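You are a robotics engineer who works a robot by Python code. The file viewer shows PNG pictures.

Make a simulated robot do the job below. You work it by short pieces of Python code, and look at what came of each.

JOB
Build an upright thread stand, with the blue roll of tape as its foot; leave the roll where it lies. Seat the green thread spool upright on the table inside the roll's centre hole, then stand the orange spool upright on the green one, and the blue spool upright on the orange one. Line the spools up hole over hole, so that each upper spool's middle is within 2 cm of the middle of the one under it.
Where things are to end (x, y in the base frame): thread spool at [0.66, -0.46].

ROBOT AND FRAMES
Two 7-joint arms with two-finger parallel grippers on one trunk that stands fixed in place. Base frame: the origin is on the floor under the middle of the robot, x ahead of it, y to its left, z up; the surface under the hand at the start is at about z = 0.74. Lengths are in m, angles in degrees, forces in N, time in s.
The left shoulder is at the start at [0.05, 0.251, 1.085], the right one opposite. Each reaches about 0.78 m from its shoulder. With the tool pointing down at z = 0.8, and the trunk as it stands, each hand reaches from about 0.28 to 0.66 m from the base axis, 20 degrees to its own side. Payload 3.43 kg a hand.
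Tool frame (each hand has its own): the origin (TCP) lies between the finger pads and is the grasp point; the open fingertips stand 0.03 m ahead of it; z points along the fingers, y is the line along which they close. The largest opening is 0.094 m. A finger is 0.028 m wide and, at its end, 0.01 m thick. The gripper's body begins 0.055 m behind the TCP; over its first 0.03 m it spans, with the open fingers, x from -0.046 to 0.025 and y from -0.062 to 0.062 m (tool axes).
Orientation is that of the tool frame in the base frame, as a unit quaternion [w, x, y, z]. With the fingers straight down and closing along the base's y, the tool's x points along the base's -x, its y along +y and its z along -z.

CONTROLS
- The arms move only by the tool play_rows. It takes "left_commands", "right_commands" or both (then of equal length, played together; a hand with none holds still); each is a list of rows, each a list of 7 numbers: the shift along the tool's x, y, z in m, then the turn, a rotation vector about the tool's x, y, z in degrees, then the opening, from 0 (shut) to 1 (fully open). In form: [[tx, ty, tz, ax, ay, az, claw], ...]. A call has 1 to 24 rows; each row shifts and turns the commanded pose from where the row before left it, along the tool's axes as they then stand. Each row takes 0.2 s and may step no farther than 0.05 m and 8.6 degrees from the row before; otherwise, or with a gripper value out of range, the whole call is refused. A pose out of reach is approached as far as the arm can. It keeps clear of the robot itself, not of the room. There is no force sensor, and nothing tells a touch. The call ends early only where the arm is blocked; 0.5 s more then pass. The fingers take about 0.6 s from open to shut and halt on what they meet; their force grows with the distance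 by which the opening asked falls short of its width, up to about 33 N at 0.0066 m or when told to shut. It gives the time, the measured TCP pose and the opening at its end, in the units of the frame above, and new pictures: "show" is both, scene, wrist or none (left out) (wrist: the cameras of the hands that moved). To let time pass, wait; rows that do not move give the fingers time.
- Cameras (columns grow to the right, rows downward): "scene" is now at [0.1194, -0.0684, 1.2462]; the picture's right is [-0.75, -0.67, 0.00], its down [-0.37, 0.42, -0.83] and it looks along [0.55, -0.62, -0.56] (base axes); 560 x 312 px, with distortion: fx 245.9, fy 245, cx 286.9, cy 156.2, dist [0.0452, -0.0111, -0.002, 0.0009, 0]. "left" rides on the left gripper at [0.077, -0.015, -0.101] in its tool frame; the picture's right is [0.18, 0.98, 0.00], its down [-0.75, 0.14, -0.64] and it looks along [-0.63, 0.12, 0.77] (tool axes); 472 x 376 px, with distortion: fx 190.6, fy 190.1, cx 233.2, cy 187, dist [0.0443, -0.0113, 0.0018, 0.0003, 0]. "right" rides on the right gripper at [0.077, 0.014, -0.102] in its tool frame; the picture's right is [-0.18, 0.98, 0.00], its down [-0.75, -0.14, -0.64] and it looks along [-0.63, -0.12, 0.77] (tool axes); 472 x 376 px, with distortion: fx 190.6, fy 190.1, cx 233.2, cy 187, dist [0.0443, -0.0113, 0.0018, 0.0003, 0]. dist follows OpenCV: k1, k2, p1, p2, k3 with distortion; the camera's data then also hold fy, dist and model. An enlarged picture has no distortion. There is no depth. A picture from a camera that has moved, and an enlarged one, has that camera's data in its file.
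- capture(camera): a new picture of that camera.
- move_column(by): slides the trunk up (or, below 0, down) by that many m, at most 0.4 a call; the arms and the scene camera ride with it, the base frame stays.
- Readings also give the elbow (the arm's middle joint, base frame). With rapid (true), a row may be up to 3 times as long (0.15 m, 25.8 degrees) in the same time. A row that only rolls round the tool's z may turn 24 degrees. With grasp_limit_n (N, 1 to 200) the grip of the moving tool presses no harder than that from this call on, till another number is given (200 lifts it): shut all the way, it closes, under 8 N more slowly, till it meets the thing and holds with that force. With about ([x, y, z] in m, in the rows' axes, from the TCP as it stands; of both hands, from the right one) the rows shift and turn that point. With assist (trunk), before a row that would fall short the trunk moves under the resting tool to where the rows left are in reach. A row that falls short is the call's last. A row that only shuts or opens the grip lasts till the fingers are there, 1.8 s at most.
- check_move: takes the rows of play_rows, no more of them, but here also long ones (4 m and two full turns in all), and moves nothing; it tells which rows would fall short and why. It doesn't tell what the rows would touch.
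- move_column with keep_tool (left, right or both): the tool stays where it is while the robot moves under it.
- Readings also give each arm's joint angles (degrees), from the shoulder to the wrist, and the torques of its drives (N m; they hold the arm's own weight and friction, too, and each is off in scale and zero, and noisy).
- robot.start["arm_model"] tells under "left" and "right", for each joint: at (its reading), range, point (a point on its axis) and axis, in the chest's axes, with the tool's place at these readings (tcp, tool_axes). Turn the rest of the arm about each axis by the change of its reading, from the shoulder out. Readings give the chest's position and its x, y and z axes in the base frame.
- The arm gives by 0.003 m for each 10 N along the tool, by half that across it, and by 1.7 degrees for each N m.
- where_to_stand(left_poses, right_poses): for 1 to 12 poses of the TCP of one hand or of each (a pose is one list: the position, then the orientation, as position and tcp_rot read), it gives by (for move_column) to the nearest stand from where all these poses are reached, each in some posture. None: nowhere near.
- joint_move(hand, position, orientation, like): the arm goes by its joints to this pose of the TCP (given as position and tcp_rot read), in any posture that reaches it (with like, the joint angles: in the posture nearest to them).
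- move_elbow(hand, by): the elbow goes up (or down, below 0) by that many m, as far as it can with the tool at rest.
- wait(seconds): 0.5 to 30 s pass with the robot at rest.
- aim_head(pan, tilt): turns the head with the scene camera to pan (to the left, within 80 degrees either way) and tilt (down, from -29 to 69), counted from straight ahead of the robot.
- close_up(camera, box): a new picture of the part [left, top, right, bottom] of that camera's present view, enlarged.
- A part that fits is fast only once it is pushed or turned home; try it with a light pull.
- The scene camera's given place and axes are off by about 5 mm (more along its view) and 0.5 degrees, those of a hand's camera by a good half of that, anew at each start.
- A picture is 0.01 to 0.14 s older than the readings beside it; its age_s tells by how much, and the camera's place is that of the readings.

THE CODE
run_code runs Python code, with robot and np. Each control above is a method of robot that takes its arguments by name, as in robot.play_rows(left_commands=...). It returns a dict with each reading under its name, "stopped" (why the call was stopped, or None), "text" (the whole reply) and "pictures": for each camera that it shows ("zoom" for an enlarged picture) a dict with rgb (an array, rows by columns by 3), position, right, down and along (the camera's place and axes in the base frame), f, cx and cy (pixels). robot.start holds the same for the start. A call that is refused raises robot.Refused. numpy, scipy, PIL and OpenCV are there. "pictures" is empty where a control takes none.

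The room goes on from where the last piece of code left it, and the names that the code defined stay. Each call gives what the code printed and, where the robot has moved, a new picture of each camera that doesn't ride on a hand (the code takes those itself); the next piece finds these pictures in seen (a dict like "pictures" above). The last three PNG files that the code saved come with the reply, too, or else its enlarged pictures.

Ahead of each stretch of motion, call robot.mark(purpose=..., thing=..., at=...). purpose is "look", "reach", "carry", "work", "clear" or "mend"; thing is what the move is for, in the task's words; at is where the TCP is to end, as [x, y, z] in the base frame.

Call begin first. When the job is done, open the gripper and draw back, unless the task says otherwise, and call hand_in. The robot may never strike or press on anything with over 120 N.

Request:
begin()

```text
The code runs in /workdir/runs/start0.
t: 0.0
left_position: [0.34, -0.0315, 1.0527]
left_tcp_rot: [0.0, -0.001, 1.0, 0.0]
left_width: 0.0939
left_joint angles: [116.3, 4.7, -87.6, 92.3, -63.6, 93.1, -91.0]
left_joint torques: [10.15, 4.07, 5.74, -1.85, -0.02, 0.05, -0.11]
left_elbow: [0.3172, 0.2572, 1.2181]
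right_position: [0.2842, -0.3739, 0.977]
right_tcp_rot: [0.001, 0.0, 1.0, 0.0]
right_width: 0.0939
right_joint angles: [23.8, 94.4, -6.5, 131.6, -75.3, 100.2, -138.3]
right_joint torques: [4.63, 8.77, 4.82, -1.65, -0.01, 0.05, -0.06]
right_elbow: [0.0592, -0.5471, 1.1115]
trunk travel left (down, up): [-0.3, 0.132]
chest position: [-0.0008, 0.0007, 1.0839]
chest axes: [[1.0, 0.0, 0.0], [0.0, 1.0, 0.0], [0.0, 0.0, 1.0]]
head pan, tilt: [-48.3, 33.8]
at 0 s; pictures: scene
```

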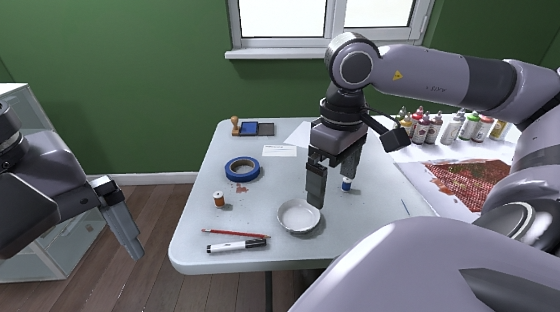

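```python
from PIL import Image
print(robot.start.keys())
s=robot.start['pictures']['scene']
print({k:v for k,v in s.items() if k!='rgb'})
print(robot.start['arm_model'])
r=robot.close_up(camera='scene',box=[180,110,380,280])
print(r['text'])
z=r['pictures']['zoom']
print({k:v for k,v in z.items() if k!='rgb'}, z['rgb'].shape)
Image.fromarray(z['rgb']).save('z1.png')
r=robot.capture(camera='right')
p=r['pictures']['right']
print({k:v for k,v in p.items() if k!='rgb'})
Image.fromarray(p['rgb']).resize((944,752),Image.LANCZOS).save('r.png')
r=robot.capture(camera='left')
p=r['pictures']['left']
Image.fromarray(p['rgb']).resize((944,752),Image.LANCZOS).save('l.png')
```

```text
dict_keys(['stopped', 'text', 't', 'left_position', 'left_tcp_rot', 'left_width', 'left_joint angles', 'left_joint torques', 'left_elbow', 'right_position', 'right_tcp_rot', 'right_width', 'right_joint angles', 'right_joint torques', 'right_elbow', 'trunk travel left (down, up)', 'chest position', 'chest axes', 'head pan, tilt', 'pictures', 'arm_model'])
{'position': array([ 0.1194, -0.0684,  1.2462]), 'right': array([-0.7461, -0.6658,  0.    ]), 'down': array([-0.3707,  0.4154, -0.8307]), 'along': array([ 0.5531, -0.6198, -0.5568]), 'f': 245.9, 'cx': 286.9, 'cy': 156.2, 'fy': 245.0, 'dist': array([ 0.0452, -0.0111, -0.002 ,  0.0009,  0.    ]), 'model': 'radial', 'age_s': 0.098}
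{'left': {'at': [116.31, 4.68, -87.62, 92.31, -63.6, 93.12, -90.96], 'range': [[-66.0, 170.0], [-23.0, 147.0], [-147.0, 147.0], [2.0, 144.0], [-164.0, 164.0], [-115.0, 115.0], [-172.0, 172.0]], 'point': [[0.05, 0.1867, 0.0], [0.05, 0.2511, 0.0], [0.1298, 0.2584, 0.0394], [0.317, 0.2555, 0.1329], [0.3366, 0.1643, 0.1469], [0.3403, -0.0312, 0.1578], [0.3403, -0.0312, 0.1028]], 'axis': [[0.0, -1.0, 0.0], [-0.4432, 0.0, 0.8964], [-0.8935, -0.0816, -0.4417], [0.4458, -0.0414, -0.8942], [-0.0187, 0.9983, -0.0556], [0.9998, 0.0187, 0.0003], [-0.0004, 0.001, 1.0]], 'slides': [False, False, False, False, False, False, False], 'tcp': [0.3403, -0.0314, -0.0322], 'tool_axes': [[-1.0, -0.0019, -0.0004], [-0.0019, 1.0, -0.001], [0.0004, -0.001, -1.0]]}, 'right': {'at': [23.84, 94.37, -6.51, 131.58, -75.28, 100.18, -138.27], 'range': [[-66.0, 170.0], [-23.0, 147.0], [-147.0, 147.0], [2.0, 144.0], [-164.0, 164.0], [-115.0, 115.0], [-172.0, 172.0]], 'point': [[0.05, -0.1867, 0.0], [0.05, -0.2511, 0.0], [0.0472, -0.3402, 0.0062], [0.0599, -0.548, 0.0267], [0.1398, -0.5027, 0.048], [0.2837, -0.3744, 0.0826], [0.2837, -0.3744, 0.0276]], 'axis': [[0.0, -1.0, 0.0], [-0.9147, 0.0, -0.4041], [-0.0308, -0.9971, 0.0698], [-0.2967, 0.0758, 0.952], [0.7345, 0.6552, 0.1768], [-0.6657, 0.7462, 0.0], [0.0001, 0.0001, -1.0]], 'slides': [False, False, False, False, False, False, False], 'tcp': [0.2837, -0.3744, -0.1074], 'tool_axes': [[-1.0, 0.0, -0.0001], [0.0, 1.0, 0.0001], [0.0001, 0.0001, -1.0]]}}
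1.84 times; it has an f, cx and cy of its own
{'position': array([ 0.1194, -0.0684,  1.2462]), 'right': array([-0.7461, -0.6658,  0.    ]), 'down': array([-0.3707,  0.4154, -0.8307]), 'along': array([ 0.5531, -0.6198, -0.5568]), 'f': 452.2, 'cx': 292.5, 'cy': 84.9, 'age_s': 0.098} (312, 560, 3)
{'position': array([ 0.2063, -0.3614,  1.0801]), 'right': array([ 1.844e-01,  9.829e-01, -7.000e-04]), 'down': array([ 0.7533, -0.1409,  0.6424]), 'along': array([ 0.6312, -0.1189, -0.7665]), 'f': 190.6, 'cx': 233.2, 'cy': 187.0, 'fy': 190.1, 'dist': array([ 0.0443, -0.0113,  0.0018,  0.0003,  0.    ]), 'model': 'radial', 'age_s': 0.079}
at 0 s; pictures: z1.png, r.png, l.png
```

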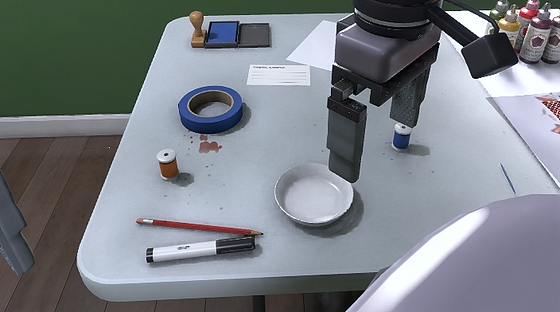

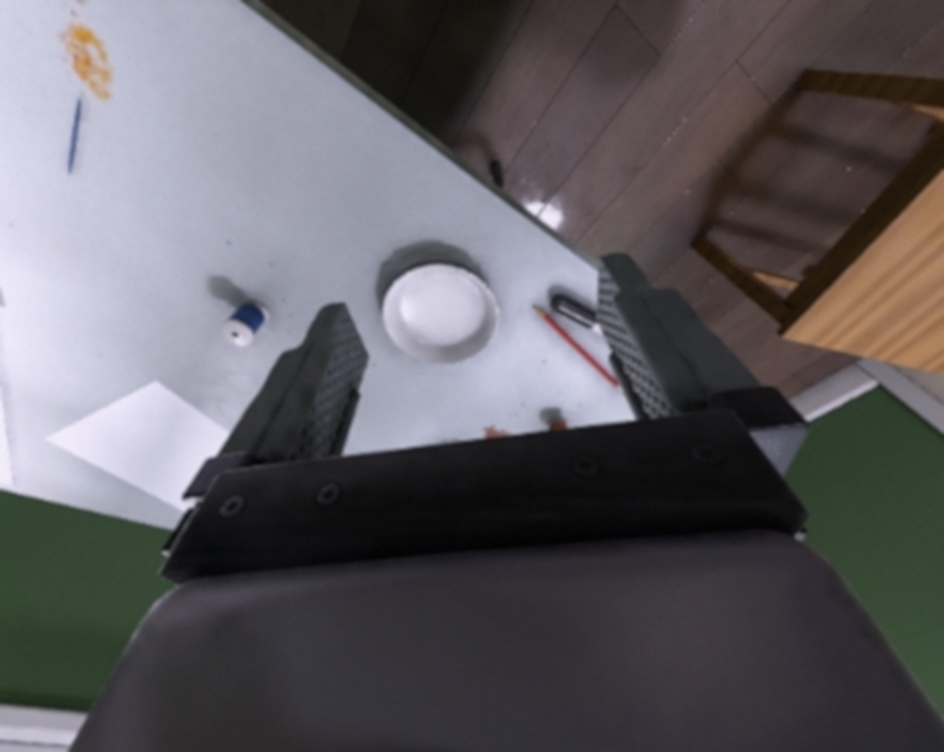

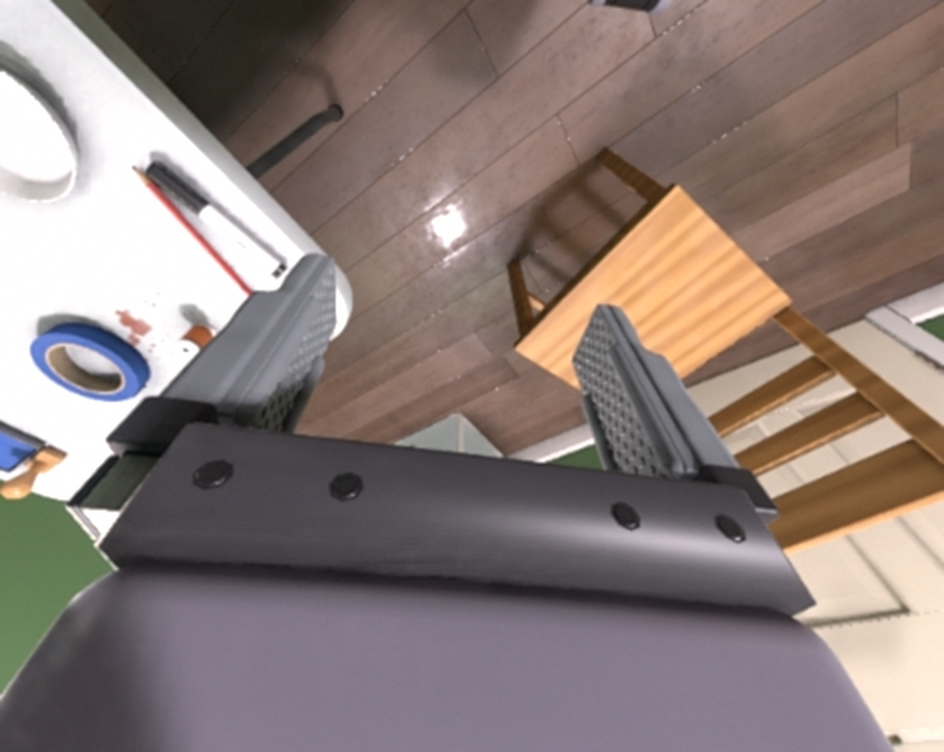

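```python
import cv2
from scipy.spatial.transform import Rotation as Rot
def ray(p,u,v):
    fx=p['f']; fy=p.get('fy',fx)
    if 'dist' in p and p['dist'] is not None:
        K=np.array([[fx,0,p['cx']],[0,fy,p['cy']],[0,0,1.]])
        x,y=cv2.undistortPoints(np.array([[[u,v]]],float),K,np.array(p['dist'],float))[0,0]
    else:
        x=(u-p['cx'])/fx; y=(v-p['cy'])/fy
    d=np.array(p['right'])*x+np.array(p['down'])*y+np.array(p['along'])
    return np.array(p['position'],float),d/np.linalg.norm(d)
def onz(p,u,v,z=0.74):
    o,d=ray(p,u,v); return o+d*(z-o[2])/d[2]
def proj(p,X):
    X=np.atleast_2d(np.array(X,float))-np.array(p['position'])
    c=np.stack([X@p['right'],X@p['down'],X@p['along']],1)
    fx=p['f']; fy=p.get('fy',fx)
    K=np.array([[fx,0,p['cx']],[0,fy,p['cy']],[0,0,1.]])
    d=np.array(p['dist'],float) if p.get('dist') is not None else np.zeros(5)
    return cv2.projectPoints(c,np.zeros(3),np.zeros(3),K,d)[0][:,0]
print('tape',onz(z,211,108,0.75),'orange',onz(z,169,176),'blue',onz(z,400,147),'bowl',onz(z,314,200))
Z={}
for n,b in dict(tape=[210,145,280,200],orange=[196,180,246,216],blue=[322,168,372,204]).items():
    r=robot.close_up(camera='scene',box=b); Z[n]=r['pictures']['zoom']; print(r['text'])
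    Image.fromarray(Z[n]['rgb']).resize((1120,624),Image.LANCZOS).save(n+'.png')
```

```text
tape [ 0.67306521 -0.46469312  0.75      ] orange [ 0.59626428 -0.31604856  0.74      ] blue [ 0.36449062 -0.61244225  0.74      ] bowl [ 0.39829654 -0.42798088  0.74      ]
5.65 times; it has an f, cx and cy of its own
8.64 times; it has an f, cx and cy of its own
8.66 times; it has an f, cx and cy of its own
at 0 s; pictures: tape.png, orange.png, blue.png
```

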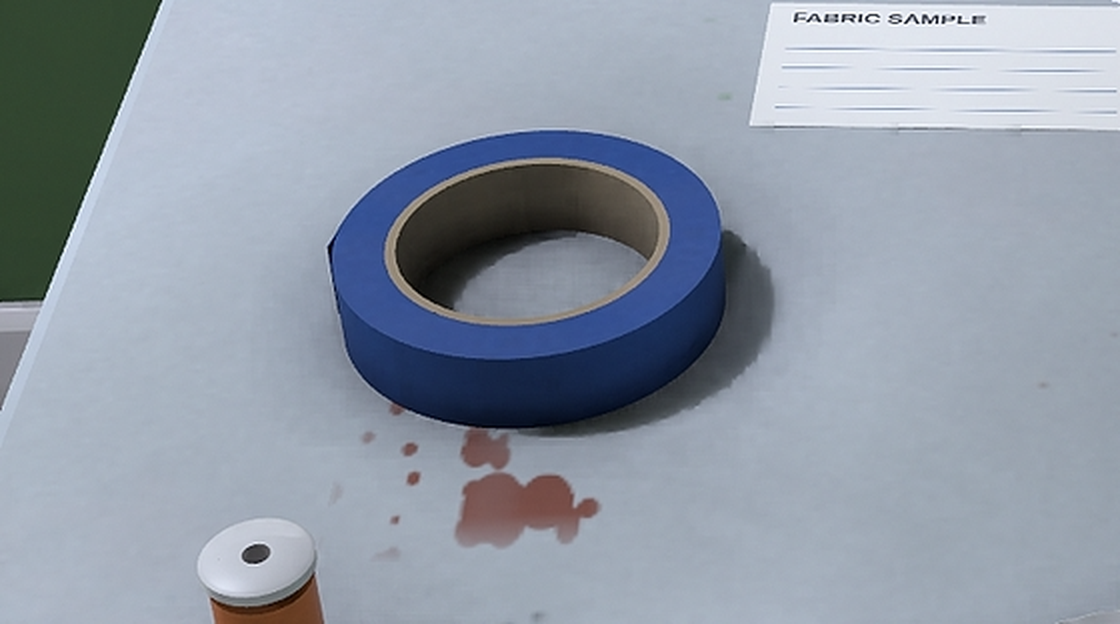

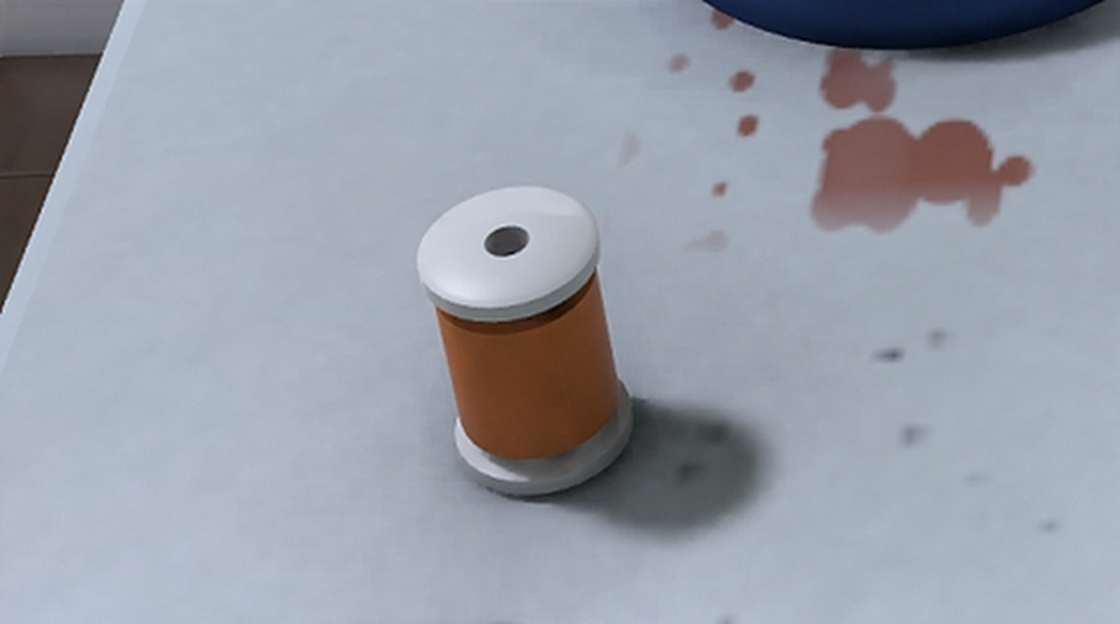

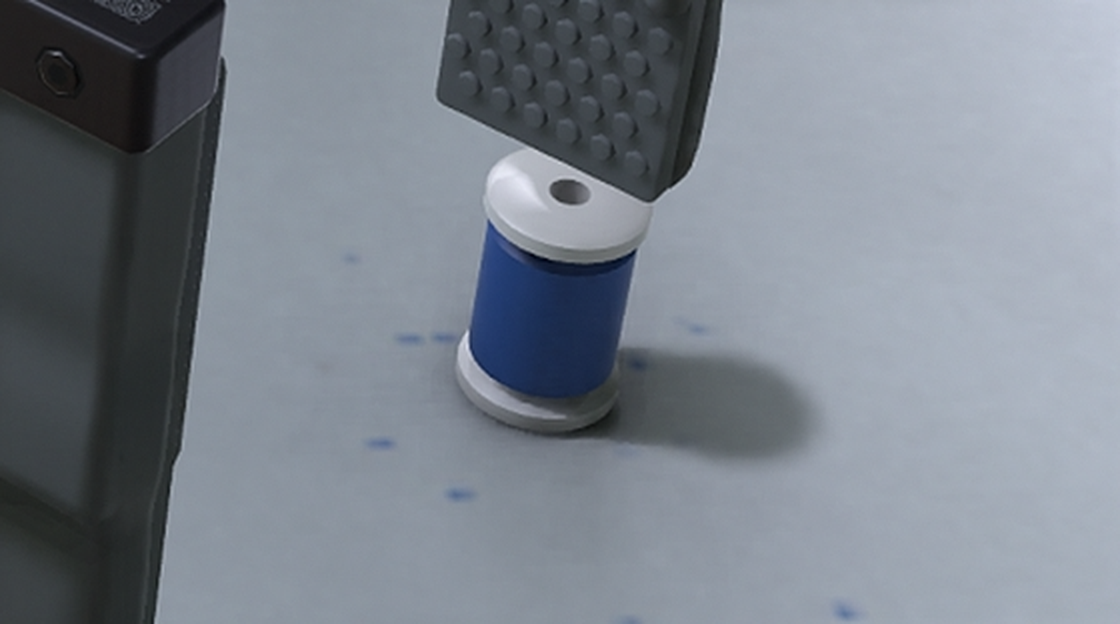

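```python
S0=robot.capture(camera='scene')['pictures']['scene']
R0=robot.capture(camera='right')['pictures']['right']
L0=robot.capture(camera='left')['pictures']['left']
def topdown(p,x0=0.0,x1=1.0,y0=-1.1,y1=-0.1,res=0.002,z=0.74):
    xs=np.arange(x1,x0,-res); ys=np.arange(y1,y0,-res)
    X,Y=np.meshgrid(xs,ys,indexing='ij')
    P=np.stack([X.ravel(),Y.ravel(),np.full(X.size,z)],1)
    uv=proj(p,P).astype(np.float32)
    c=(P-p['position']); zc=c@p['along']; rr=np.hypot(c@p['right'],c@p['down'])/np.maximum(zc,1e-6)
    uv[(zc<=0)|(rr>1.7)]=-10
    return cv2.remap(p['rgb'],uv[:,0].reshape(X.shape),uv[:,1].reshape(X.shape),cv2.INTER_LINEAR)
Image.fromarray(np.hstack([topdown(S0),topdown(R0),topdown(L0)])).save('td.png')
r=robot.close_up(camera='scene',box=[280,110,400,220]); Image.fromarray(r['pictures']['zoom']['rgb']).resize((1120,624),Image.LANCZOS).save('a.png')
r=robot.close_up(camera='right',box=[60,120,220,250]); Image.fromarray(r['pictures']['zoom']['rgb']).resize((944,752),Image.LANCZOS).save('b.png')
```

```text
at 0 s; pictures: td.png, a.png, b.png
```

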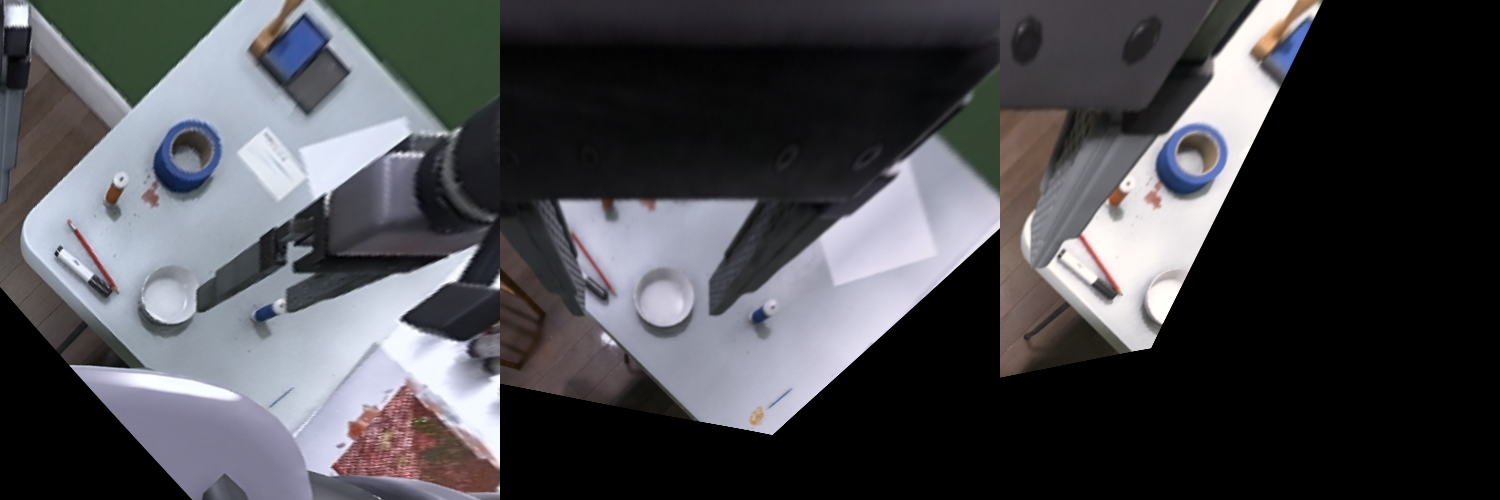

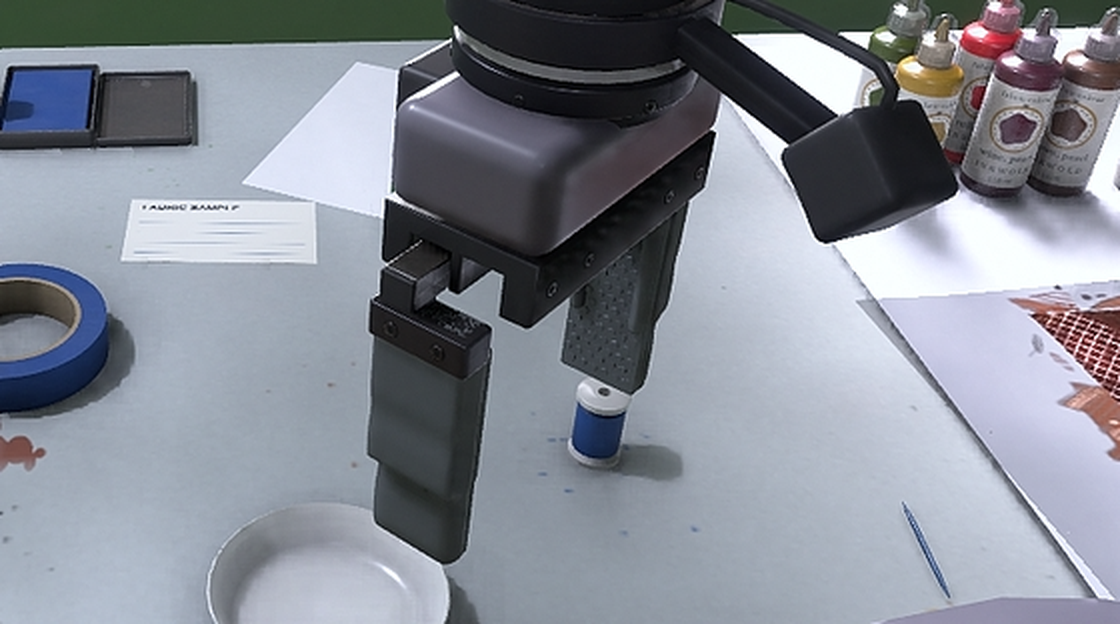

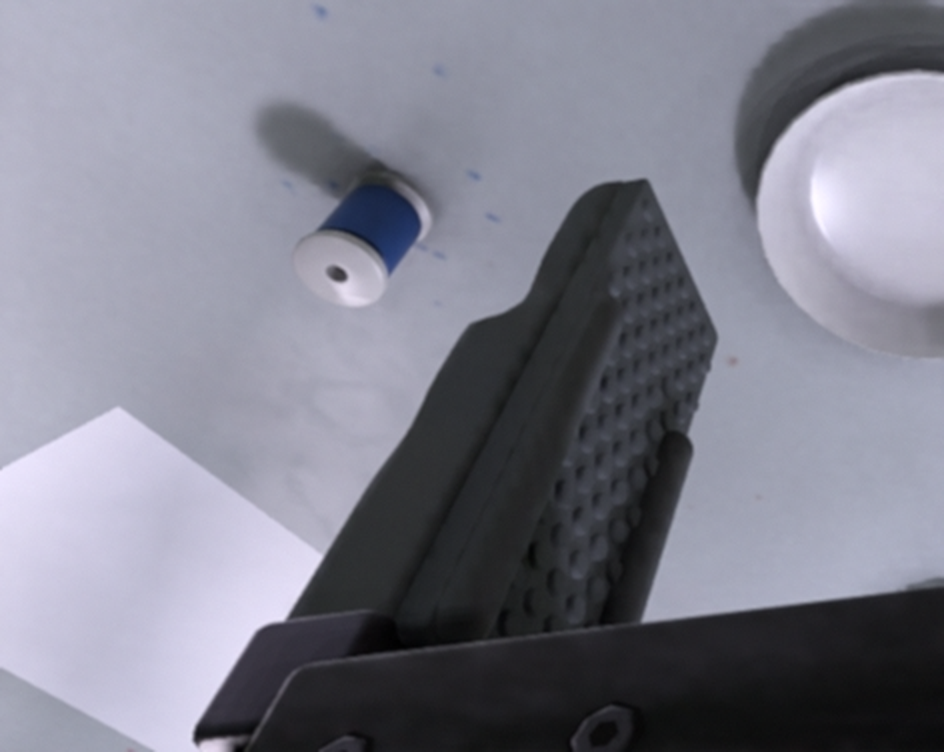

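```python
Zb_r=r['pictures']['zoom']
print(Zb_r['rgb'].shape)
def tri(rs):
    A=np.zeros((3,3));b=np.zeros(3)
    for o,d in rs:
        M=np.eye(3)-np.outer(d,d);A+=M;b+=M@o
    X=np.linalg.solve(A,b)
    return X,[np.linalg.norm(np.cross(X-o,d)) for o,d in rs]
h=lambda a:(a+0.5)/2-0.5
print('blue top',tri([ray(Z['blue'],h(570),h(191)),ray(Zb_r,h(337),h(273))]))
r=robot.close_up(camera='left',box=[5,135,125,215]); Zl=r['pictures']['zoom']; Image.fromarray(Zl['rgb']).resize((944,752),Image.LANCZOS).save('b.png')
# table height from stains
print('stain',tri([ray(Z['blue'],h(459),h(494)),ray(Zb_r,h(474),h(175))]))
print('stain',tri([ray(Z['blue'],h(379),h(443)),ray(Zb_r,h(493),h(217))]))
print('stain',tri([ray(Z['blue'],h(845),h(610)),ray(Zb_r,h(319),h(12))]))
```

```text
(376, 472, 3)
blue top (array([ 0.35890687, -0.60048341,  0.79294106]), [np.float64(0.00024564850643020355), np.float64(0.00024564850643031587)])
stain (array([ 0.35559192, -0.57065193,  0.74704718]), [np.float64(0.0003332278582005742), np.float64(0.0003332278582004787)])
stain (array([ 0.37205848, -0.57192453,  0.74745998]), [np.float64(0.0005518295923324084), np.float64(0.0005518295923323133)])
stain (array([ 0.29533528, -0.592043  ,  0.74418808]), [np.float64(5.1137813932554854e-05), np.float64(5.113781393262734e-05)])
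at 0 s; pictures: b.png
```

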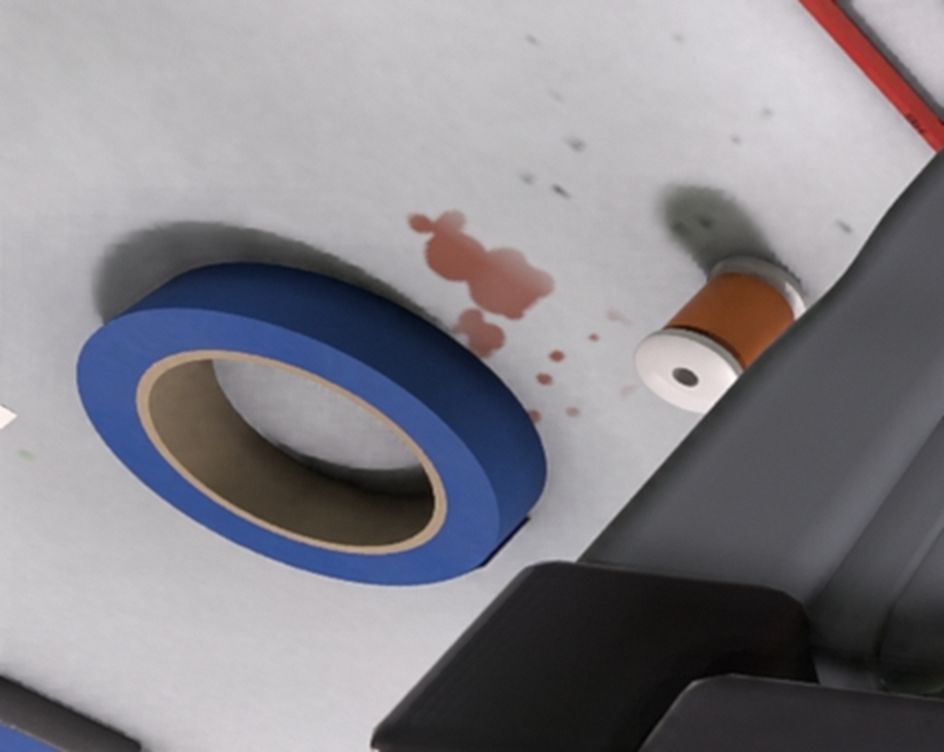

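```python
Xo=tri([ray(Z['orange'],h(507),h(241)),ray(Zl,h(685),h(377))]);print('orange top',Xo)
for a,b in [((741,80),(545,379)),((748,125),(557,356)),((719,188),(594,337)),((1015,170),(419,223)),((888,354),(560,191))]:
    print('stain',tri([ray(Z['orange'],h(a[0]),h(a[1])),ray(Zl,h(b[0]),h(b[1]))]))
def circ(P):
    P=np.array(P)[:,:2];A=np.c_[2*P,np.ones(len(P))];s=np.linalg.lstsq(A,(P**2).sum(1),rcond=None)[0]
    r=np.sqrt(s[2]+s[0]**2+s[1]**2);return s[:2].round(4),round(r,4),np.abs(np.linalg.norm(P-s[:2],axis=1)-r).max().round(4)
inner_s=[(396,255),(545,164),(658,225),(510,320),(440,303),(620,283),(440,192),(620,176)]
inner_l=[(149,400),(205,359),(300,378),(400,440),(434,500),(370,546),(280,526),(190,468)]
for zz in (0.76,0.765,0.77,0.775):
    print(zz,circ([onz(Z['tape'],h(u),h(v),zz) for u,v in inner_s]),circ([onz(Zl,h(u),h(v),zz) for u,v in inner_l]))
top=[(418,262),(520,186),(599,235),(490,307),(450,205),(570,280)]
bot=[(457,455),(525,496),(590,476),(633,420),(480,484)]
for zz in (0.785,0.79,0.795): print('o top',zz,circ([onz(Z['orange'],h(u),h(v),zz) for u,v in top]))
for zz in (0.74,0.745): print('o bot',zz,circ([onz(Z['orange'],h(u),h(v),zz) for u,v in bot]))
bot=[(457,380),(480,412),(550,434),(600,422),(619,400)]
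for zz in (0.74,0.745): print('b bot',zz,circ([onz(Z['blue'],h(u),h(v),zz) for u,v in bot]))
for zz in (0.785,0.79,0.795): print(onz(Z['blue'],h(570),h(191),zz))
```

```text
orange top (array([ 0.58352723, -0.31222932,  0.7965637 ]), [np.float64(0.0008867906210396386), np.float64(0.0008867906210396534)])
stain (array([ 0.63017219, -0.38685845,  0.75475621]), [np.float64(0.0005419900690035352), np.float64(0.000541990069003437)])
stain (array([ 0.62018439, -0.38057464,  0.75430911]), [np.float64(0.0006793871486292605), np.float64(0.0006793871486290119)])
stain (array([ 0.60950145, -0.36631209,  0.75543352]), [np.float64(0.0005917664598793271), np.float64(0.0005917664598791565)])
stain (array([ 0.57507095, -0.4030899 ,  0.755911  ]), [np.float64(0.0008927107873181837), np.float64(0.0008927107873182586)])
stain (array([ 0.55641467, -0.35990568,  0.75563622]), [np.float64(0.0008626060382337377), np.float64(0.0008626060382337359)])
0.76 (array([ 0.6749, -0.4662]), np.float64(0.0386), np.float64(0.0014)) (array([ 0.6745, -0.4717]), np.float64(0.0384), np.float64(0.0009))
0.765 (array([ 0.6692, -0.4621]), np.float64(0.0382), np.float64(0.0014)) (array([ 0.6693, -0.4663]), np.float64(0.0379), np.float64(0.0009))
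0.77 (array([ 0.6635, -0.458 ]), np.float64(0.0378), np.float64(0.0013)) (array([ 0.6642, -0.461 ]), np.float64(0.0374), np.float64(0.0009))
0.775 (array([ 0.6578, -0.4539]), np.float64(0.0374), np.float64(0.0013)) (array([ 0.659 , -0.4556]), np.float64(0.0369), np.float64(0.0009))
o top 0.785 (array([ 0.5935, -0.3174]), np.float64(0.0142), np.float64(0.0005))
o top 0.79 (array([ 0.5884, -0.3147]), np.float64(0.014), np.float64(0.0005))
o top 0.795 (array([ 0.5832, -0.312 ]), np.float64(0.0138), np.float64(0.0005))
o bot 0.74 (array([ 0.5974, -0.319 ]), np.float64(0.0142), np.float64(0.0003))
o bot 0.745 (array([ 0.5927, -0.3166]), np.float64(0.0141), np.float64(0.0003))
b bot 0.74 (array([ 0.3645, -0.6125]), np.float64(0.0143), np.float64(0.0002))
b bot 0.745 (array([ 0.3621, -0.6071]), np.float64(0.0142), np.float64(0.0002))
[ 0.36338578 -0.60994465  0.785     ]
[ 0.36074067 -0.60407361  0.79      ]
[ 0.35809555 -0.59820257  0.795     ]
at 0 s; pictures: none, as the robot has not moved
```

```python
from scipy.spatial.transform import Slerp
def q2R(q): return Rot.from_quat([q[1],q[2],q[3],q[0]])
def R2q(R):
    x,y,z,w=R.as_quat(); return [float(w),float(x),float(y),float(z)]
DOWN=Rot.from_matrix(np.diag([-1.,1,-1]))
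def ori(yaw,tilt): return Rot.from_euler('z',yaw,degrees=True)*Rot.from_euler('y',-tilt,degrees=True)*DOWN
print(ori(0,35).as_matrix().round(3))
cmd={'p':np.array(robot.start['right_position']),'R':q2R(robot.start['right_tcp_rot']),'g':1.0}
def rows_from(poses,p=None,R=None):
    p=cmd['p'] if p is None else p; R=cmd['R'] if R is None else R
    rows=[]
    for (pn,Rn,g) in poses:
        pn=np.array(pn,float)
        rows.append([*map(float,R.inv().apply(pn-p)),*map(float,(R.inv()*Rn).as_rotvec(degrees=True)),float(g)])
        p,R=pn,Rn
    return rows
for t in (28,32,35,40):
    poses=[((0.40,-0.50,0.90),ori(-38,t),1),((0.5,-0.62,0.80),ori(-38,t),1),((0.65,-0.457,0.85),ori(-19,t),1),((0.65,-0.457,0.795),ori(-19,t),1),((0.58,-0.315,0.795),ori(-8,t),1),((0.65,-0.457,0.9),ori(-19,t),1),((0.355,-0.598,0.795),ori(-45,t),1)]
    print(t,robot.check_move(right_commands=rows_from(poses))['text'])
```

```text
[[-0.819  0.     0.574]
 [ 0.     1.     0.   ]
 [-0.574  0.    -0.819]]
28 every row is in reach
32 every row is in reach
35 every row is in reach
40 every row is in reach
at 0 s; pictures: scene
```

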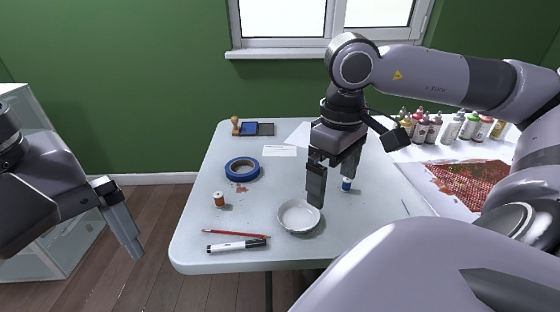

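```python
TILT=32
def path(wps,vmax=0.035,wmax=7.0,nmin=3,blend=0.03):
    """wps: list of (pos,R,g). smooth, eased path from the commanded pose"""
    P=[cmd['p']]+[np.array(w[0],float) for w in wps]; Rs=[cmd['R']]+[w[1] for w in wps]; G=[cmd['g']]+[w[2] for w in wps]
    c=[max(np.linalg.norm(P[i+1]-P[i])/vmax,np.degrees((Rs[i].inv()*Rs[i+1]).magnitude())/wmax,1e-3) for i in range(len(wps))]
    s=np.r_[0,np.cumsum(c)]; sl=Slerp(s,Rot.concatenate(Rs)); P=np.array(P)
    n=max(nmin,int(np.ceil(s[-1]*1.25)))
    u=np.linspace(0,1,401); a=0.25
    v=np.minimum(1,np.minimum(u,1-u)/a+0.08); U=np.r_[0,np.cumsum((v[1:]+v[:-1])/2)]; U/=U[-1]
    out=[]
    for k in range(1,n+1):
        x=np.interp(k/n,u,U)*s[-1]
        w=min(blend/vmax,x,s[-1]-x); xs=np.clip(x+np.linspace(-w,w,21),0,s[-1])
        p=np.array([np.interp(xs,s,P[:,j]).mean() for j in range(3)])
        out.append((p,sl(min(x,s[-1])),float(np.interp(x,s,G))))
    return out
def play(poses,**kw):
    res=None
    for i in range(0,len(poses),24):
        ch=poses[i:i+24]
        res=robot.play_rows(right_commands=rows_from(ch),**kw)
        cmd['p'],cmd['R'],cmd['g']=np.array(ch[-1][0],float),ch[-1][1],ch[-1][2]
        if res['stopped']: print('STOPPED',res['stopped']); break
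    global last; last=res
    Rm=q2R(res['right_tcp_rot'])
    print('t',res['t'],'pos',res['right_position'],'err mm',((np.array(res['right_position'])-cmd['p'])*1000).round(1),'rot err',(Rm*cmd['R'].inv()).as_rotvec(degrees=True).round(2),'w',res['right_width'])
    print('joints',res['right_joint angles'],'elbow',res['right_elbow'],'chest',res['chest position'])
    return res
def shot(cam,box,name):
    p=(robot.close_up(camera=cam,box=[int(b) for b in box])['pictures']['zoom'] if box is not None else robot.capture(camera=cam)['pictures'][cam])
    im=Image.fromarray(p['rgb']); im.resize((im.width*2,im.height*2),Image.LANCZOS).save(name+'.png'); return p
goal=[0.39,-0.50,0.90]
robot.mark(purpose='reach',thing='green thread spool',at=goal)
play(path([(goal,ori(-36,TILT),0.7)]))
R1=shot('right',None,'r')
```

```text
t 2.8 pos [0.3891, -0.5001, 0.9008] err mm [-0.9 -0.1  0.8] rot err [-0.05  0.14 -0.04] w 0.066
joints [24.2, 100.1, -34.9, 121.5, -118.9, 64.1, -107.0] elbow [0.0481, -0.5441, 1.1294] chest [-0.0008, 0.0007, 1.0839]
at 3 s; pictures: scene, r.png
```

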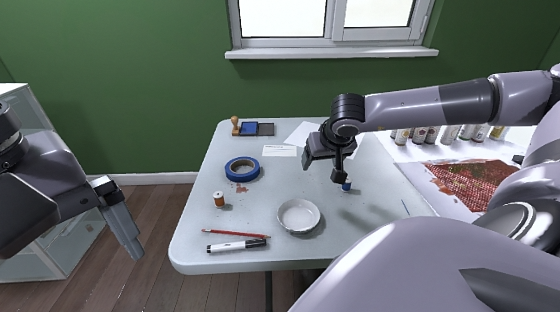

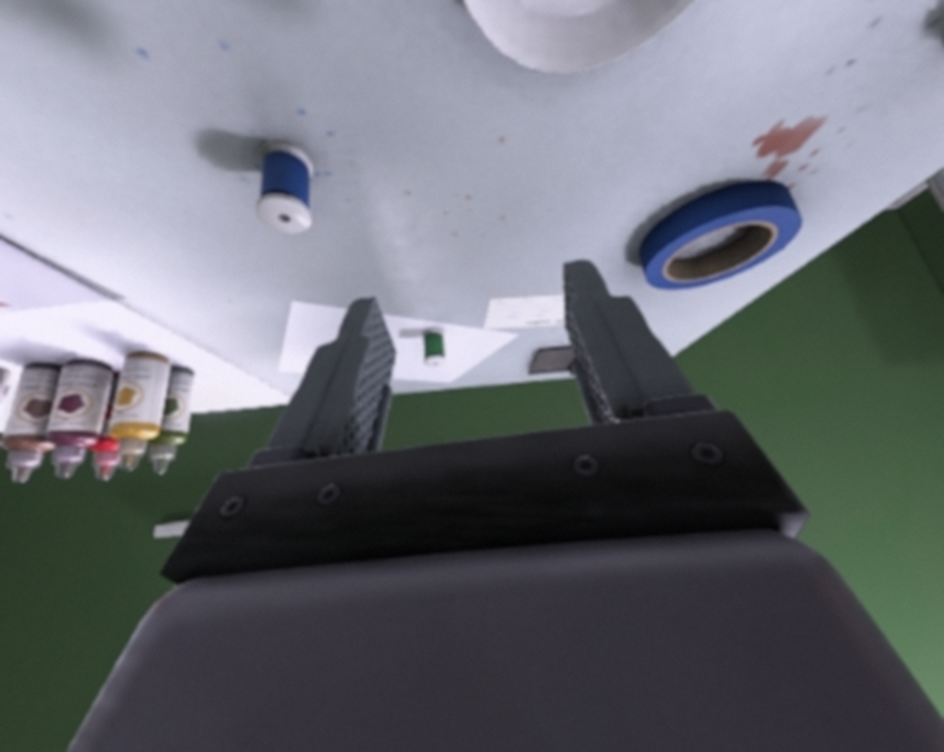

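```python
G1=shot('right',[180,142,258,204],'a')
B1=shot('right',[103,62,181,124],'b')
T1=shot('right',[305,60,425,156],'c')
print(onz(R1,h(433),h(333),0.746), onz(R1,h(435),h(361),0.786))
```

```text
[ 0.58768155 -0.73717648  0.746     ] [ 0.58220635 -0.73112229  0.786     ]
at 3 s; pictures: a.png, b.png, c.png
```

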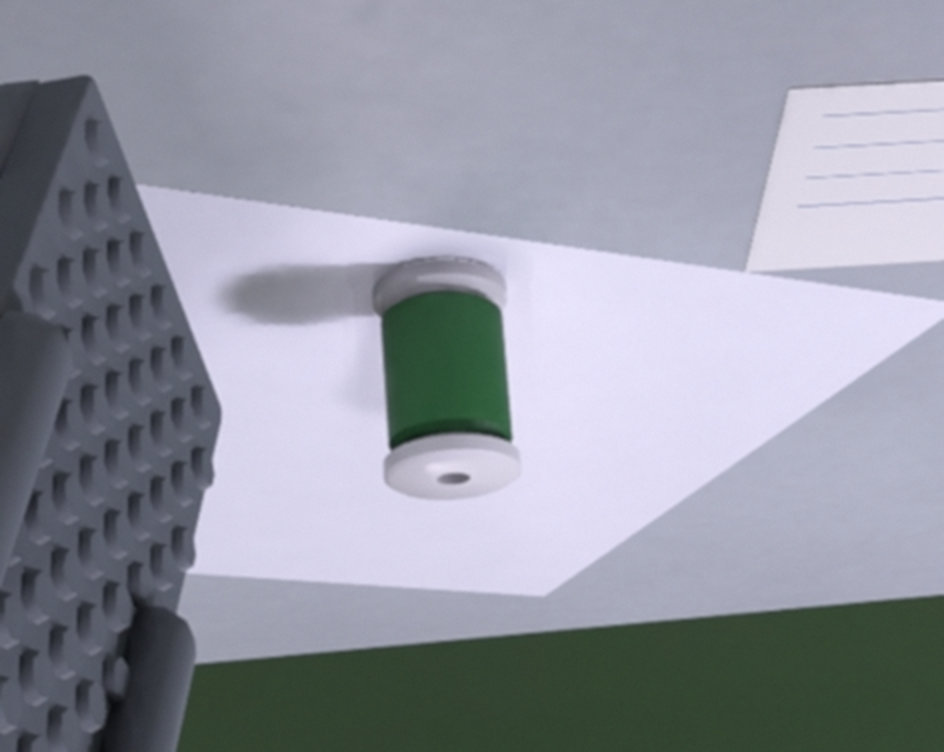

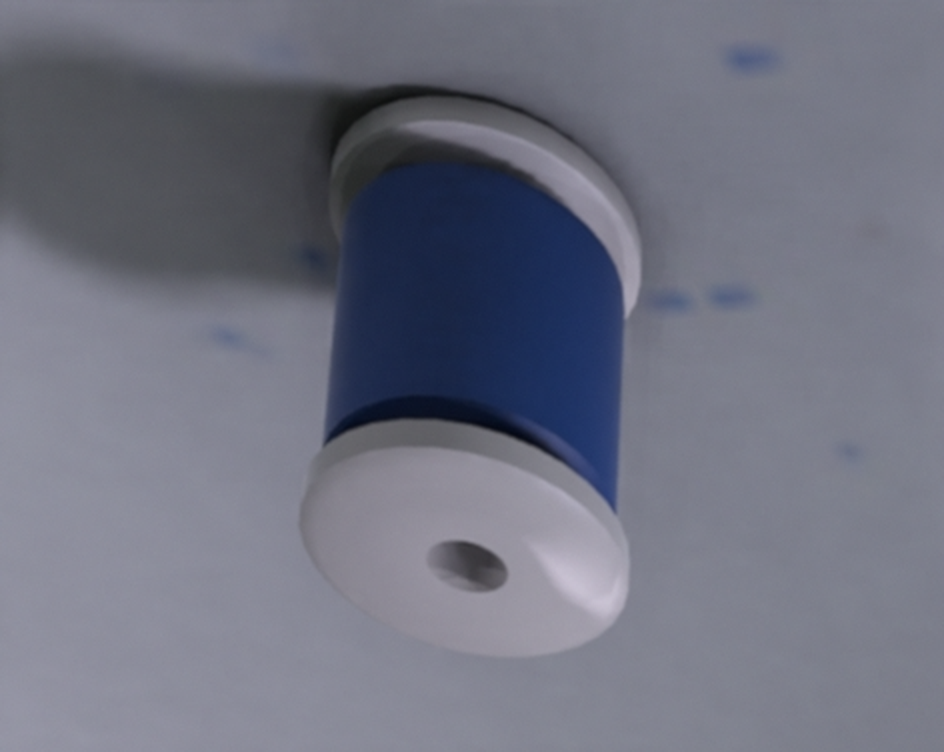

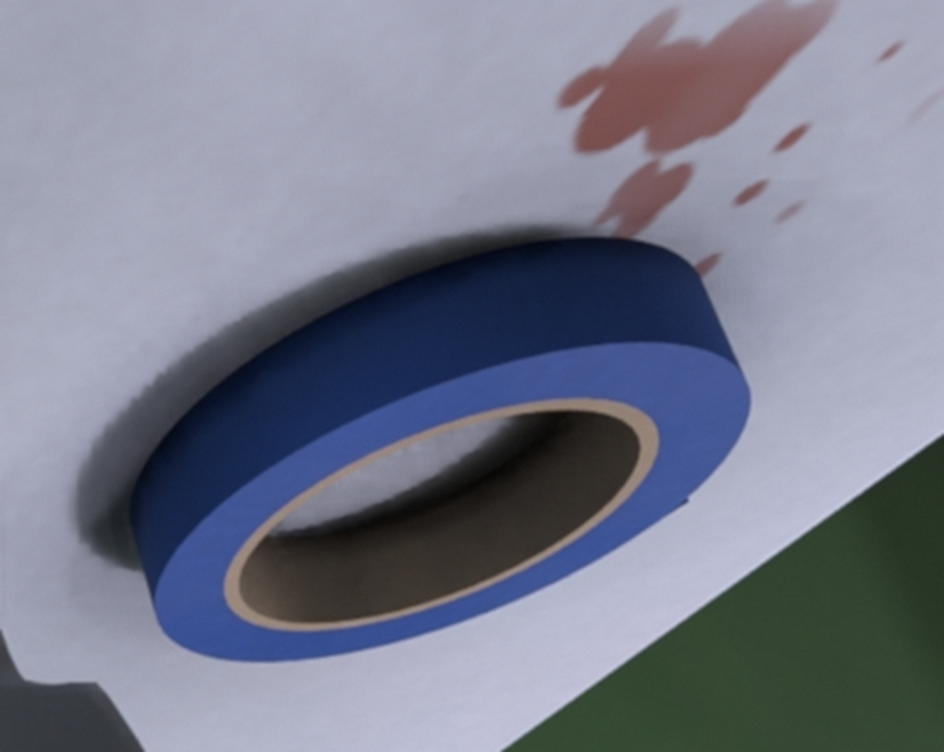

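```python
print('blue top',tri([ray(B1,h(468),h(566)),ray(Zb_r,h(337),h(273))]))
for a,b in [((749,59),(474,175)),((732,297),(493,217)),((671,301),(439,255)),((849,452),(438,303)),((228,337),(289,186))]:
    print('stain',tri([ray(B1,h(a[0]),h(a[1])),ray(Zb_r,h(b[0]),h(b[1]))]))
for a,b,c in [((751,192),(741,80),(545,379)),((791,137),(748,125),(557,356)),((891,51),(719,188),(594,337))]:
    print('red',tri([ray(T1,h(a[0]),h(a[1])),ray(Z['orange'],h(b[0]),h(b[1]))]),tri([ray(T1,h(a[0]),h(a[1])),ray(Zl,h(c[0]),h(c[1]))]))
inner_r=[(239,585),(300,503),(420,442),(570,410),(640,447),(590,517),(480,580),(305,622)]
outer_r=[(154,605),(260,474),(460,376),(650,341),(751,398),(640,531),(450,619),(255,661)]
bot_r=[(132,510),(200,404),(400,284),(600,237),(680,253)]
for zz in (0.765,0.77,0.775): print(zz,circ([onz(T1,h(u),h(v),zz) for u,v in inner_r]),circ([onz(T1,h(u),h(v),zz) for u,v in outer_r]))
for zz in (0.74,0.745,0.75): print('bot',zz,circ([onz(T1,h(u),h(v),zz) for u,v in bot_r]))
for zz in (0.78,0.785,0.79): print('green',onz(G1,h(453),h(478),zz), circ([onz(G1,h(u),h(v),zz) for u,v in [(384,476),(450,500),(521,467),(410,494),(495,491)]]))
for zz in (0.74,0.745,0.75): print('green bot',zz,circ([onz(G1,h(u),h(v),zz) for u,v in [(373,298),(400,265),(440,256),(485,263),(506,287)]]))
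Gp=np.array([0.585,-0.735]); d=Gp-[0.05,-0.251]; yaw=np.degrees(np.arctan2(d[1],d[0])); print(yaw,np.linalg.norm(d))
for t in (40,45,50,55,60):
    R=ori(yaw,t); top=np.r_[Gp,0.784]; tcp=top-R.apply([0,0,0.017])
    print(t,tcp.round(3),robot.where_to_stand(right_poses=[[*map(float,tcp),*R2q(R)]])['text'],'|',robot.check_move(right_commands=rows_from([(tcp,R,0.6)]))['text'])
```

```text
blue top (array([ 0.36741826, -0.61339445,  0.77823704]), [np.float64(0.0009402327655821308), np.float64(0.0009402327655820776)])
stain (array([ 0.3965295 , -0.62452941,  0.67005439]), [np.float64(0.00715541958778212), np.float64(0.007155419587781964)])
stain (array([ 0.35459195, -0.54349795,  0.80010845]), [np.float64(0.008636370654029822), np.float64(0.008636370654029687)])
stain (array([ 0.37636317, -0.58987535,  0.75936662]), [np.float64(0.00024499369510006593), np.float64(0.00024499369510002424)])
stain (array([ 0.41028059, -0.61929434,  0.73467461]), [np.float64(0.0009582165652605997), np.float64(0.000958216565260594)])
stain (array([ 0.35263899, -0.64409973,  0.73619684]), [np.float64(0.0005753626313923275), np.float64(0.0005753626313922712)])
red (array([ 0.63706736, -0.39099259,  0.74431587]), [np.float64(0.002456638899319011), np.float64(0.0024566388993191744)]) (array([ 0.6348135 , -0.39140212,  0.74634985]), [np.float64(0.0030468982095437957), np.float64(0.0030468982095436937)])
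red (array([ 0.6265392 , -0.38443111,  0.74421888]), [np.float64(0.002302967994040288), np.float64(0.0023029679940404675)]) (array([ 0.62452498, -0.38493556,  0.7462661 ]), [np.float64(0.0030039669824834165), np.float64(0.0030039669824833575)])
red (array([ 0.61698542, -0.37079572,  0.74421974]), [np.float64(0.0022463375355552023), np.float64(0.0022463375355550627)]) (array([ 0.6146345 , -0.37142904,  0.74637957]), [np.float64(0.00281999599106325), np.float64(0.002819995991063061)])
0.765 (array([ 0.6631, -0.4549]), np.float64(0.0371), np.float64(0.0008)) (array([ 0.6621, -0.4546]), np.float64(0.0546), np.float64(0.0023))
0.77 (array([ 0.6531, -0.454 ]), np.float64(0.0361), np.float64(0.0008)) (array([ 0.6522, -0.4537]), np.float64(0.0531), np.float64(0.0023))
0.775 (array([ 0.6431, -0.453 ]), np.float64(0.0351), np.float64(0.0007)) (array([ 0.6422, -0.4527]), np.float64(0.0516), np.float64(0.0022))
bot 0.74 (array([ 0.6666, -0.4546]), np.float64(0.0564), np.float64(0.0002))
bot 0.745 (array([ 0.6577, -0.4537]), np.float64(0.055), np.float64(0.0002))
bot 0.75 (array([ 0.6489, -0.4529]), np.float64(0.0537), np.float64(0.0002))
green [ 0.59825649 -0.74843367  0.78      ] (array([ 0.5974, -0.7471]), np.float64(0.0139), np.float64(0.0008))
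green [ 0.58934148 -0.73852899  0.785     ] (array([ 0.5885, -0.7373]), np.float64(0.0135), np.float64(0.0008))
green [ 0.58042647 -0.7286243   0.79      ] (array([ 0.5796, -0.7274]), np.float64(0.0131), np.float64(0.0008))
green bot 0.74 (array([ 0.5941, -0.7439]), np.float64(0.0141), np.float64(0.0004))
green bot 0.745 (array([ 0.587, -0.736]), np.float64(0.0137), np.float64(0.0004))
green bot 0.75 (array([ 0.5799, -0.7281]), np.float64(0.0134), np.float64(0.0004))
-42.13479041876774 0.7214436914964326
40 [ 0.577 -0.728  0.797] by: None | right hand would fall short: row 1 (row 1: joint 7 at its end (1 is at the shoulder); short by 0.022 m and 1.0 degrees; the last pose is in reach with the trunk moved by -0.15 m; with assist the robot looks for a place from which the rows are in reach)
45 [ 0.576 -0.727  0.796] by: None | right hand would fall short: row 1 (row 1: joint 7 at its end (1 is at the shoulder); short by 0.01 m and 0.0 degrees; the last pose is in reach with the trunk moved by -0.05 m; with assist the robot looks for a place from which the rows are in reach)
50 [ 0.575 -0.726  0.795] by: None | every row is in reach
55 [ 0.575 -0.726  0.794] by: -0.2 | every row is in reach
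60 [ 0.574 -0.725  0.792] by: -0.2 | every row is in reach
at 3 s; pictures: scene
```

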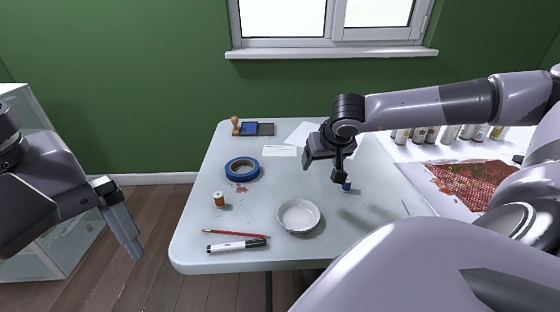

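```python
am=robot.start['arm_model']['right']
def fk(q,am=am):
    Rr=Rot.identity(); t=np.zeros(3); pts=[]
    for i in range(7):
        p=np.array(am['point'][i]); a=np.array(am['axis'][i]); a=a/np.linalg.norm(a)
        pts.append(Rr.apply(p)+t)
        Ri=Rot.from_rotvec(a*np.radians(q[i]-am['at'][i]))
        t=t+Rr.apply(p-Ri.apply(p)); Rr=Rr*Ri
    return Rr.apply(am['tcp'])+t,np.array(pts)
for e in (2,10,20,30,40,50):
    q=list(am['at']);q[3]=e; tcp,pts=fk(q); print(e,np.linalg.norm(pts[5]-pts[1]).round(4))
Gp=np.array([0.593,-0.743]); d=Gp-[0.05,-0.251]; yaw=np.degrees(np.arctan2(d[1],d[0]))
for t in (45,50,52):
    R=ori(yaw,t); tcp=np.r_[Gp,0.7805]-R.apply([0.003,0,0.015]); W=tcp-R.apply([0,0,0.19])
    print(t,tcp.round(3),[np.linalg.norm(W-[0.0492,-0.2504,1.0839-b]).round(4) for b in (0,0.08,0.1,0.12,0.15)])
for uv in [(517,349),(678,185),(790,300)]: print('chair seat',onz(L0,uv[0]/2,uv[1]/2,0.45).round(2))
print('chair back',onz(L0,940/2,450/2,0.8).round(2),onz(L0,790/2,545/2,0.8).round(2))
```

```text
2 0.5862
10 0.5869
20 0.5837
30 0.576
40 0.564
50 0.5477
45 [ 0.587 -0.737  0.793] [np.float64(0.6112), np.float64(0.5958), np.float64(0.5936), np.float64(0.592), np.float64(0.5909)]
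50 [ 0.586 -0.737  0.792] [np.float64(0.6029), np.float64(0.5855), np.float64(0.5828), np.float64(0.5807), np.float64(0.579)]
52 [ 0.586 -0.736  0.792] [np.float64(0.6001), np.float64(0.5818), np.float64(0.5789), np.float64(0.5767), np.float64(0.5746)]
chair seat [0.75 0.16 0.45]
chair seat [0.37 0.34 0.45]
chair seat [0.53 0.67 0.45]
chair back [0.57 0.68 0.8 ] [0.85 0.68 0.8 ]
at 3 s; pictures: none, as the robot has not moved
```

```python
TZ=0.742
Rg=ori(-42,52); tcp_g=np.r_[Gp,TZ+0.0385]-Rg.apply([0.003,0,0.015])
pre=tcp_g-Rg.apply([0,0,0.065])+[0,0,0.008]
robot.mark(purpose='reach',thing='green thread spool',at=[float(x) for x in pre])
r=robot.move_column(by=-0.14,keep_tool='right'); print(r['text'])
```

```text
t: 5.5
left_position: [0.3405, -0.0308, 0.9127]
left_tcp_rot: [0.0, -0.001, 1.0, 0.0]
left_width: 0.0939
left_joint angles: [116.4, 4.7, -87.6, 92.2, -63.5, 93.2, -91.0]
left_joint torques: [9.76, 3.39, 5.46, -1.45, -0.06, -0.04, -0.09]
left_elbow: [0.3179, 0.2563, 1.081]
right_position: [0.3906, -0.5007, 0.901]
right_tcp_rot: [0.261, 0.297, 0.914, -0.086]
right_width: 0.066
right_joint angles: [26.7, 98.4, -7.6, 116.6, -102.1, 87.7, -120.9]
right_joint torques: [5.73, 10.15, 5.43, -1.47, -0.57, -0.32, -0.04]
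right_elbow: [0.0506, -0.5459, 0.9888]
trunk travel left (down, up): [-0.16, 0.272]
chest position: [-0.0002, -0.0002, 0.9438]
chest axes: [[1.0, 0.0, 0.0001], [0.0, 1.0, -0.0001], [-0.0001, 0.0001, 1.0]]
head pan, tilt: [-48.3, 33.8]
at 6 s; pictures: scene
```

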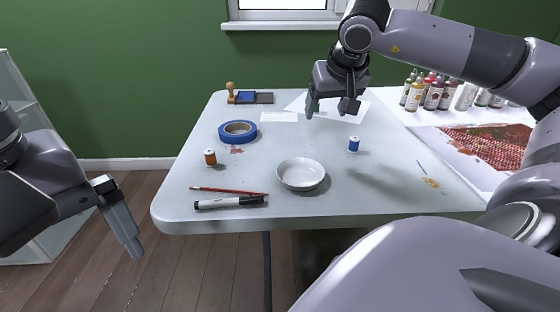

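```python
cmd['p']=np.array(r['right_position']); cmd['R']=q2R(r['right_tcp_rot'])
ps=path([(pre,Rg,0.6)])
print(pre,len(ps),robot.check_move(right_commands=rows_from(ps+[(tcp_g,Rg,0.6)]))['text'])
play(ps)
R2=shot('right',None,'r')
def boxat(cam,X,w=80,full=None):
    p=full or robot.capture(camera=cam)['pictures'][cam]
    u,v=proj(p,X)[0]; H,W=p['rgb'].shape[:2]; hh=w*H/W
    l=int(np.clip(u-w/2,0,W-w)); t=int(np.clip(v-hh/2,0,H-hh-1))
    return [l,t,l+w,int(t+hh)]
G2=shot('right',boxat('right',np.r_[Gp,TZ+0.02],100,R2),'a')
```

```text
[ 0.54752409 -0.7020533   0.84011695] 10 right hand would fall short: row 11 (row 11: joint 1 at its end (1 is at the shoulder); short by 0.017 m and 0.0 degrees; another posture of the arm reaches the last pose; with assist the robot looks for a place from which the rows are in reach)
t 8.6 pos [0.5448, -0.7012, 0.8393] err mm [-2.7  0.9 -0.8] rot err [-0.18 -0.18 -0.04] w 0.0572
joints [-47.1, 117.9, 20.4, 63.2, -101.2, 31.8, -124.9] elbow [0.1666, -0.5116, 1.028] chest [0.0004, -0.0002, 0.9407]
at 9 s; pictures: scene, r.png, a.png
```

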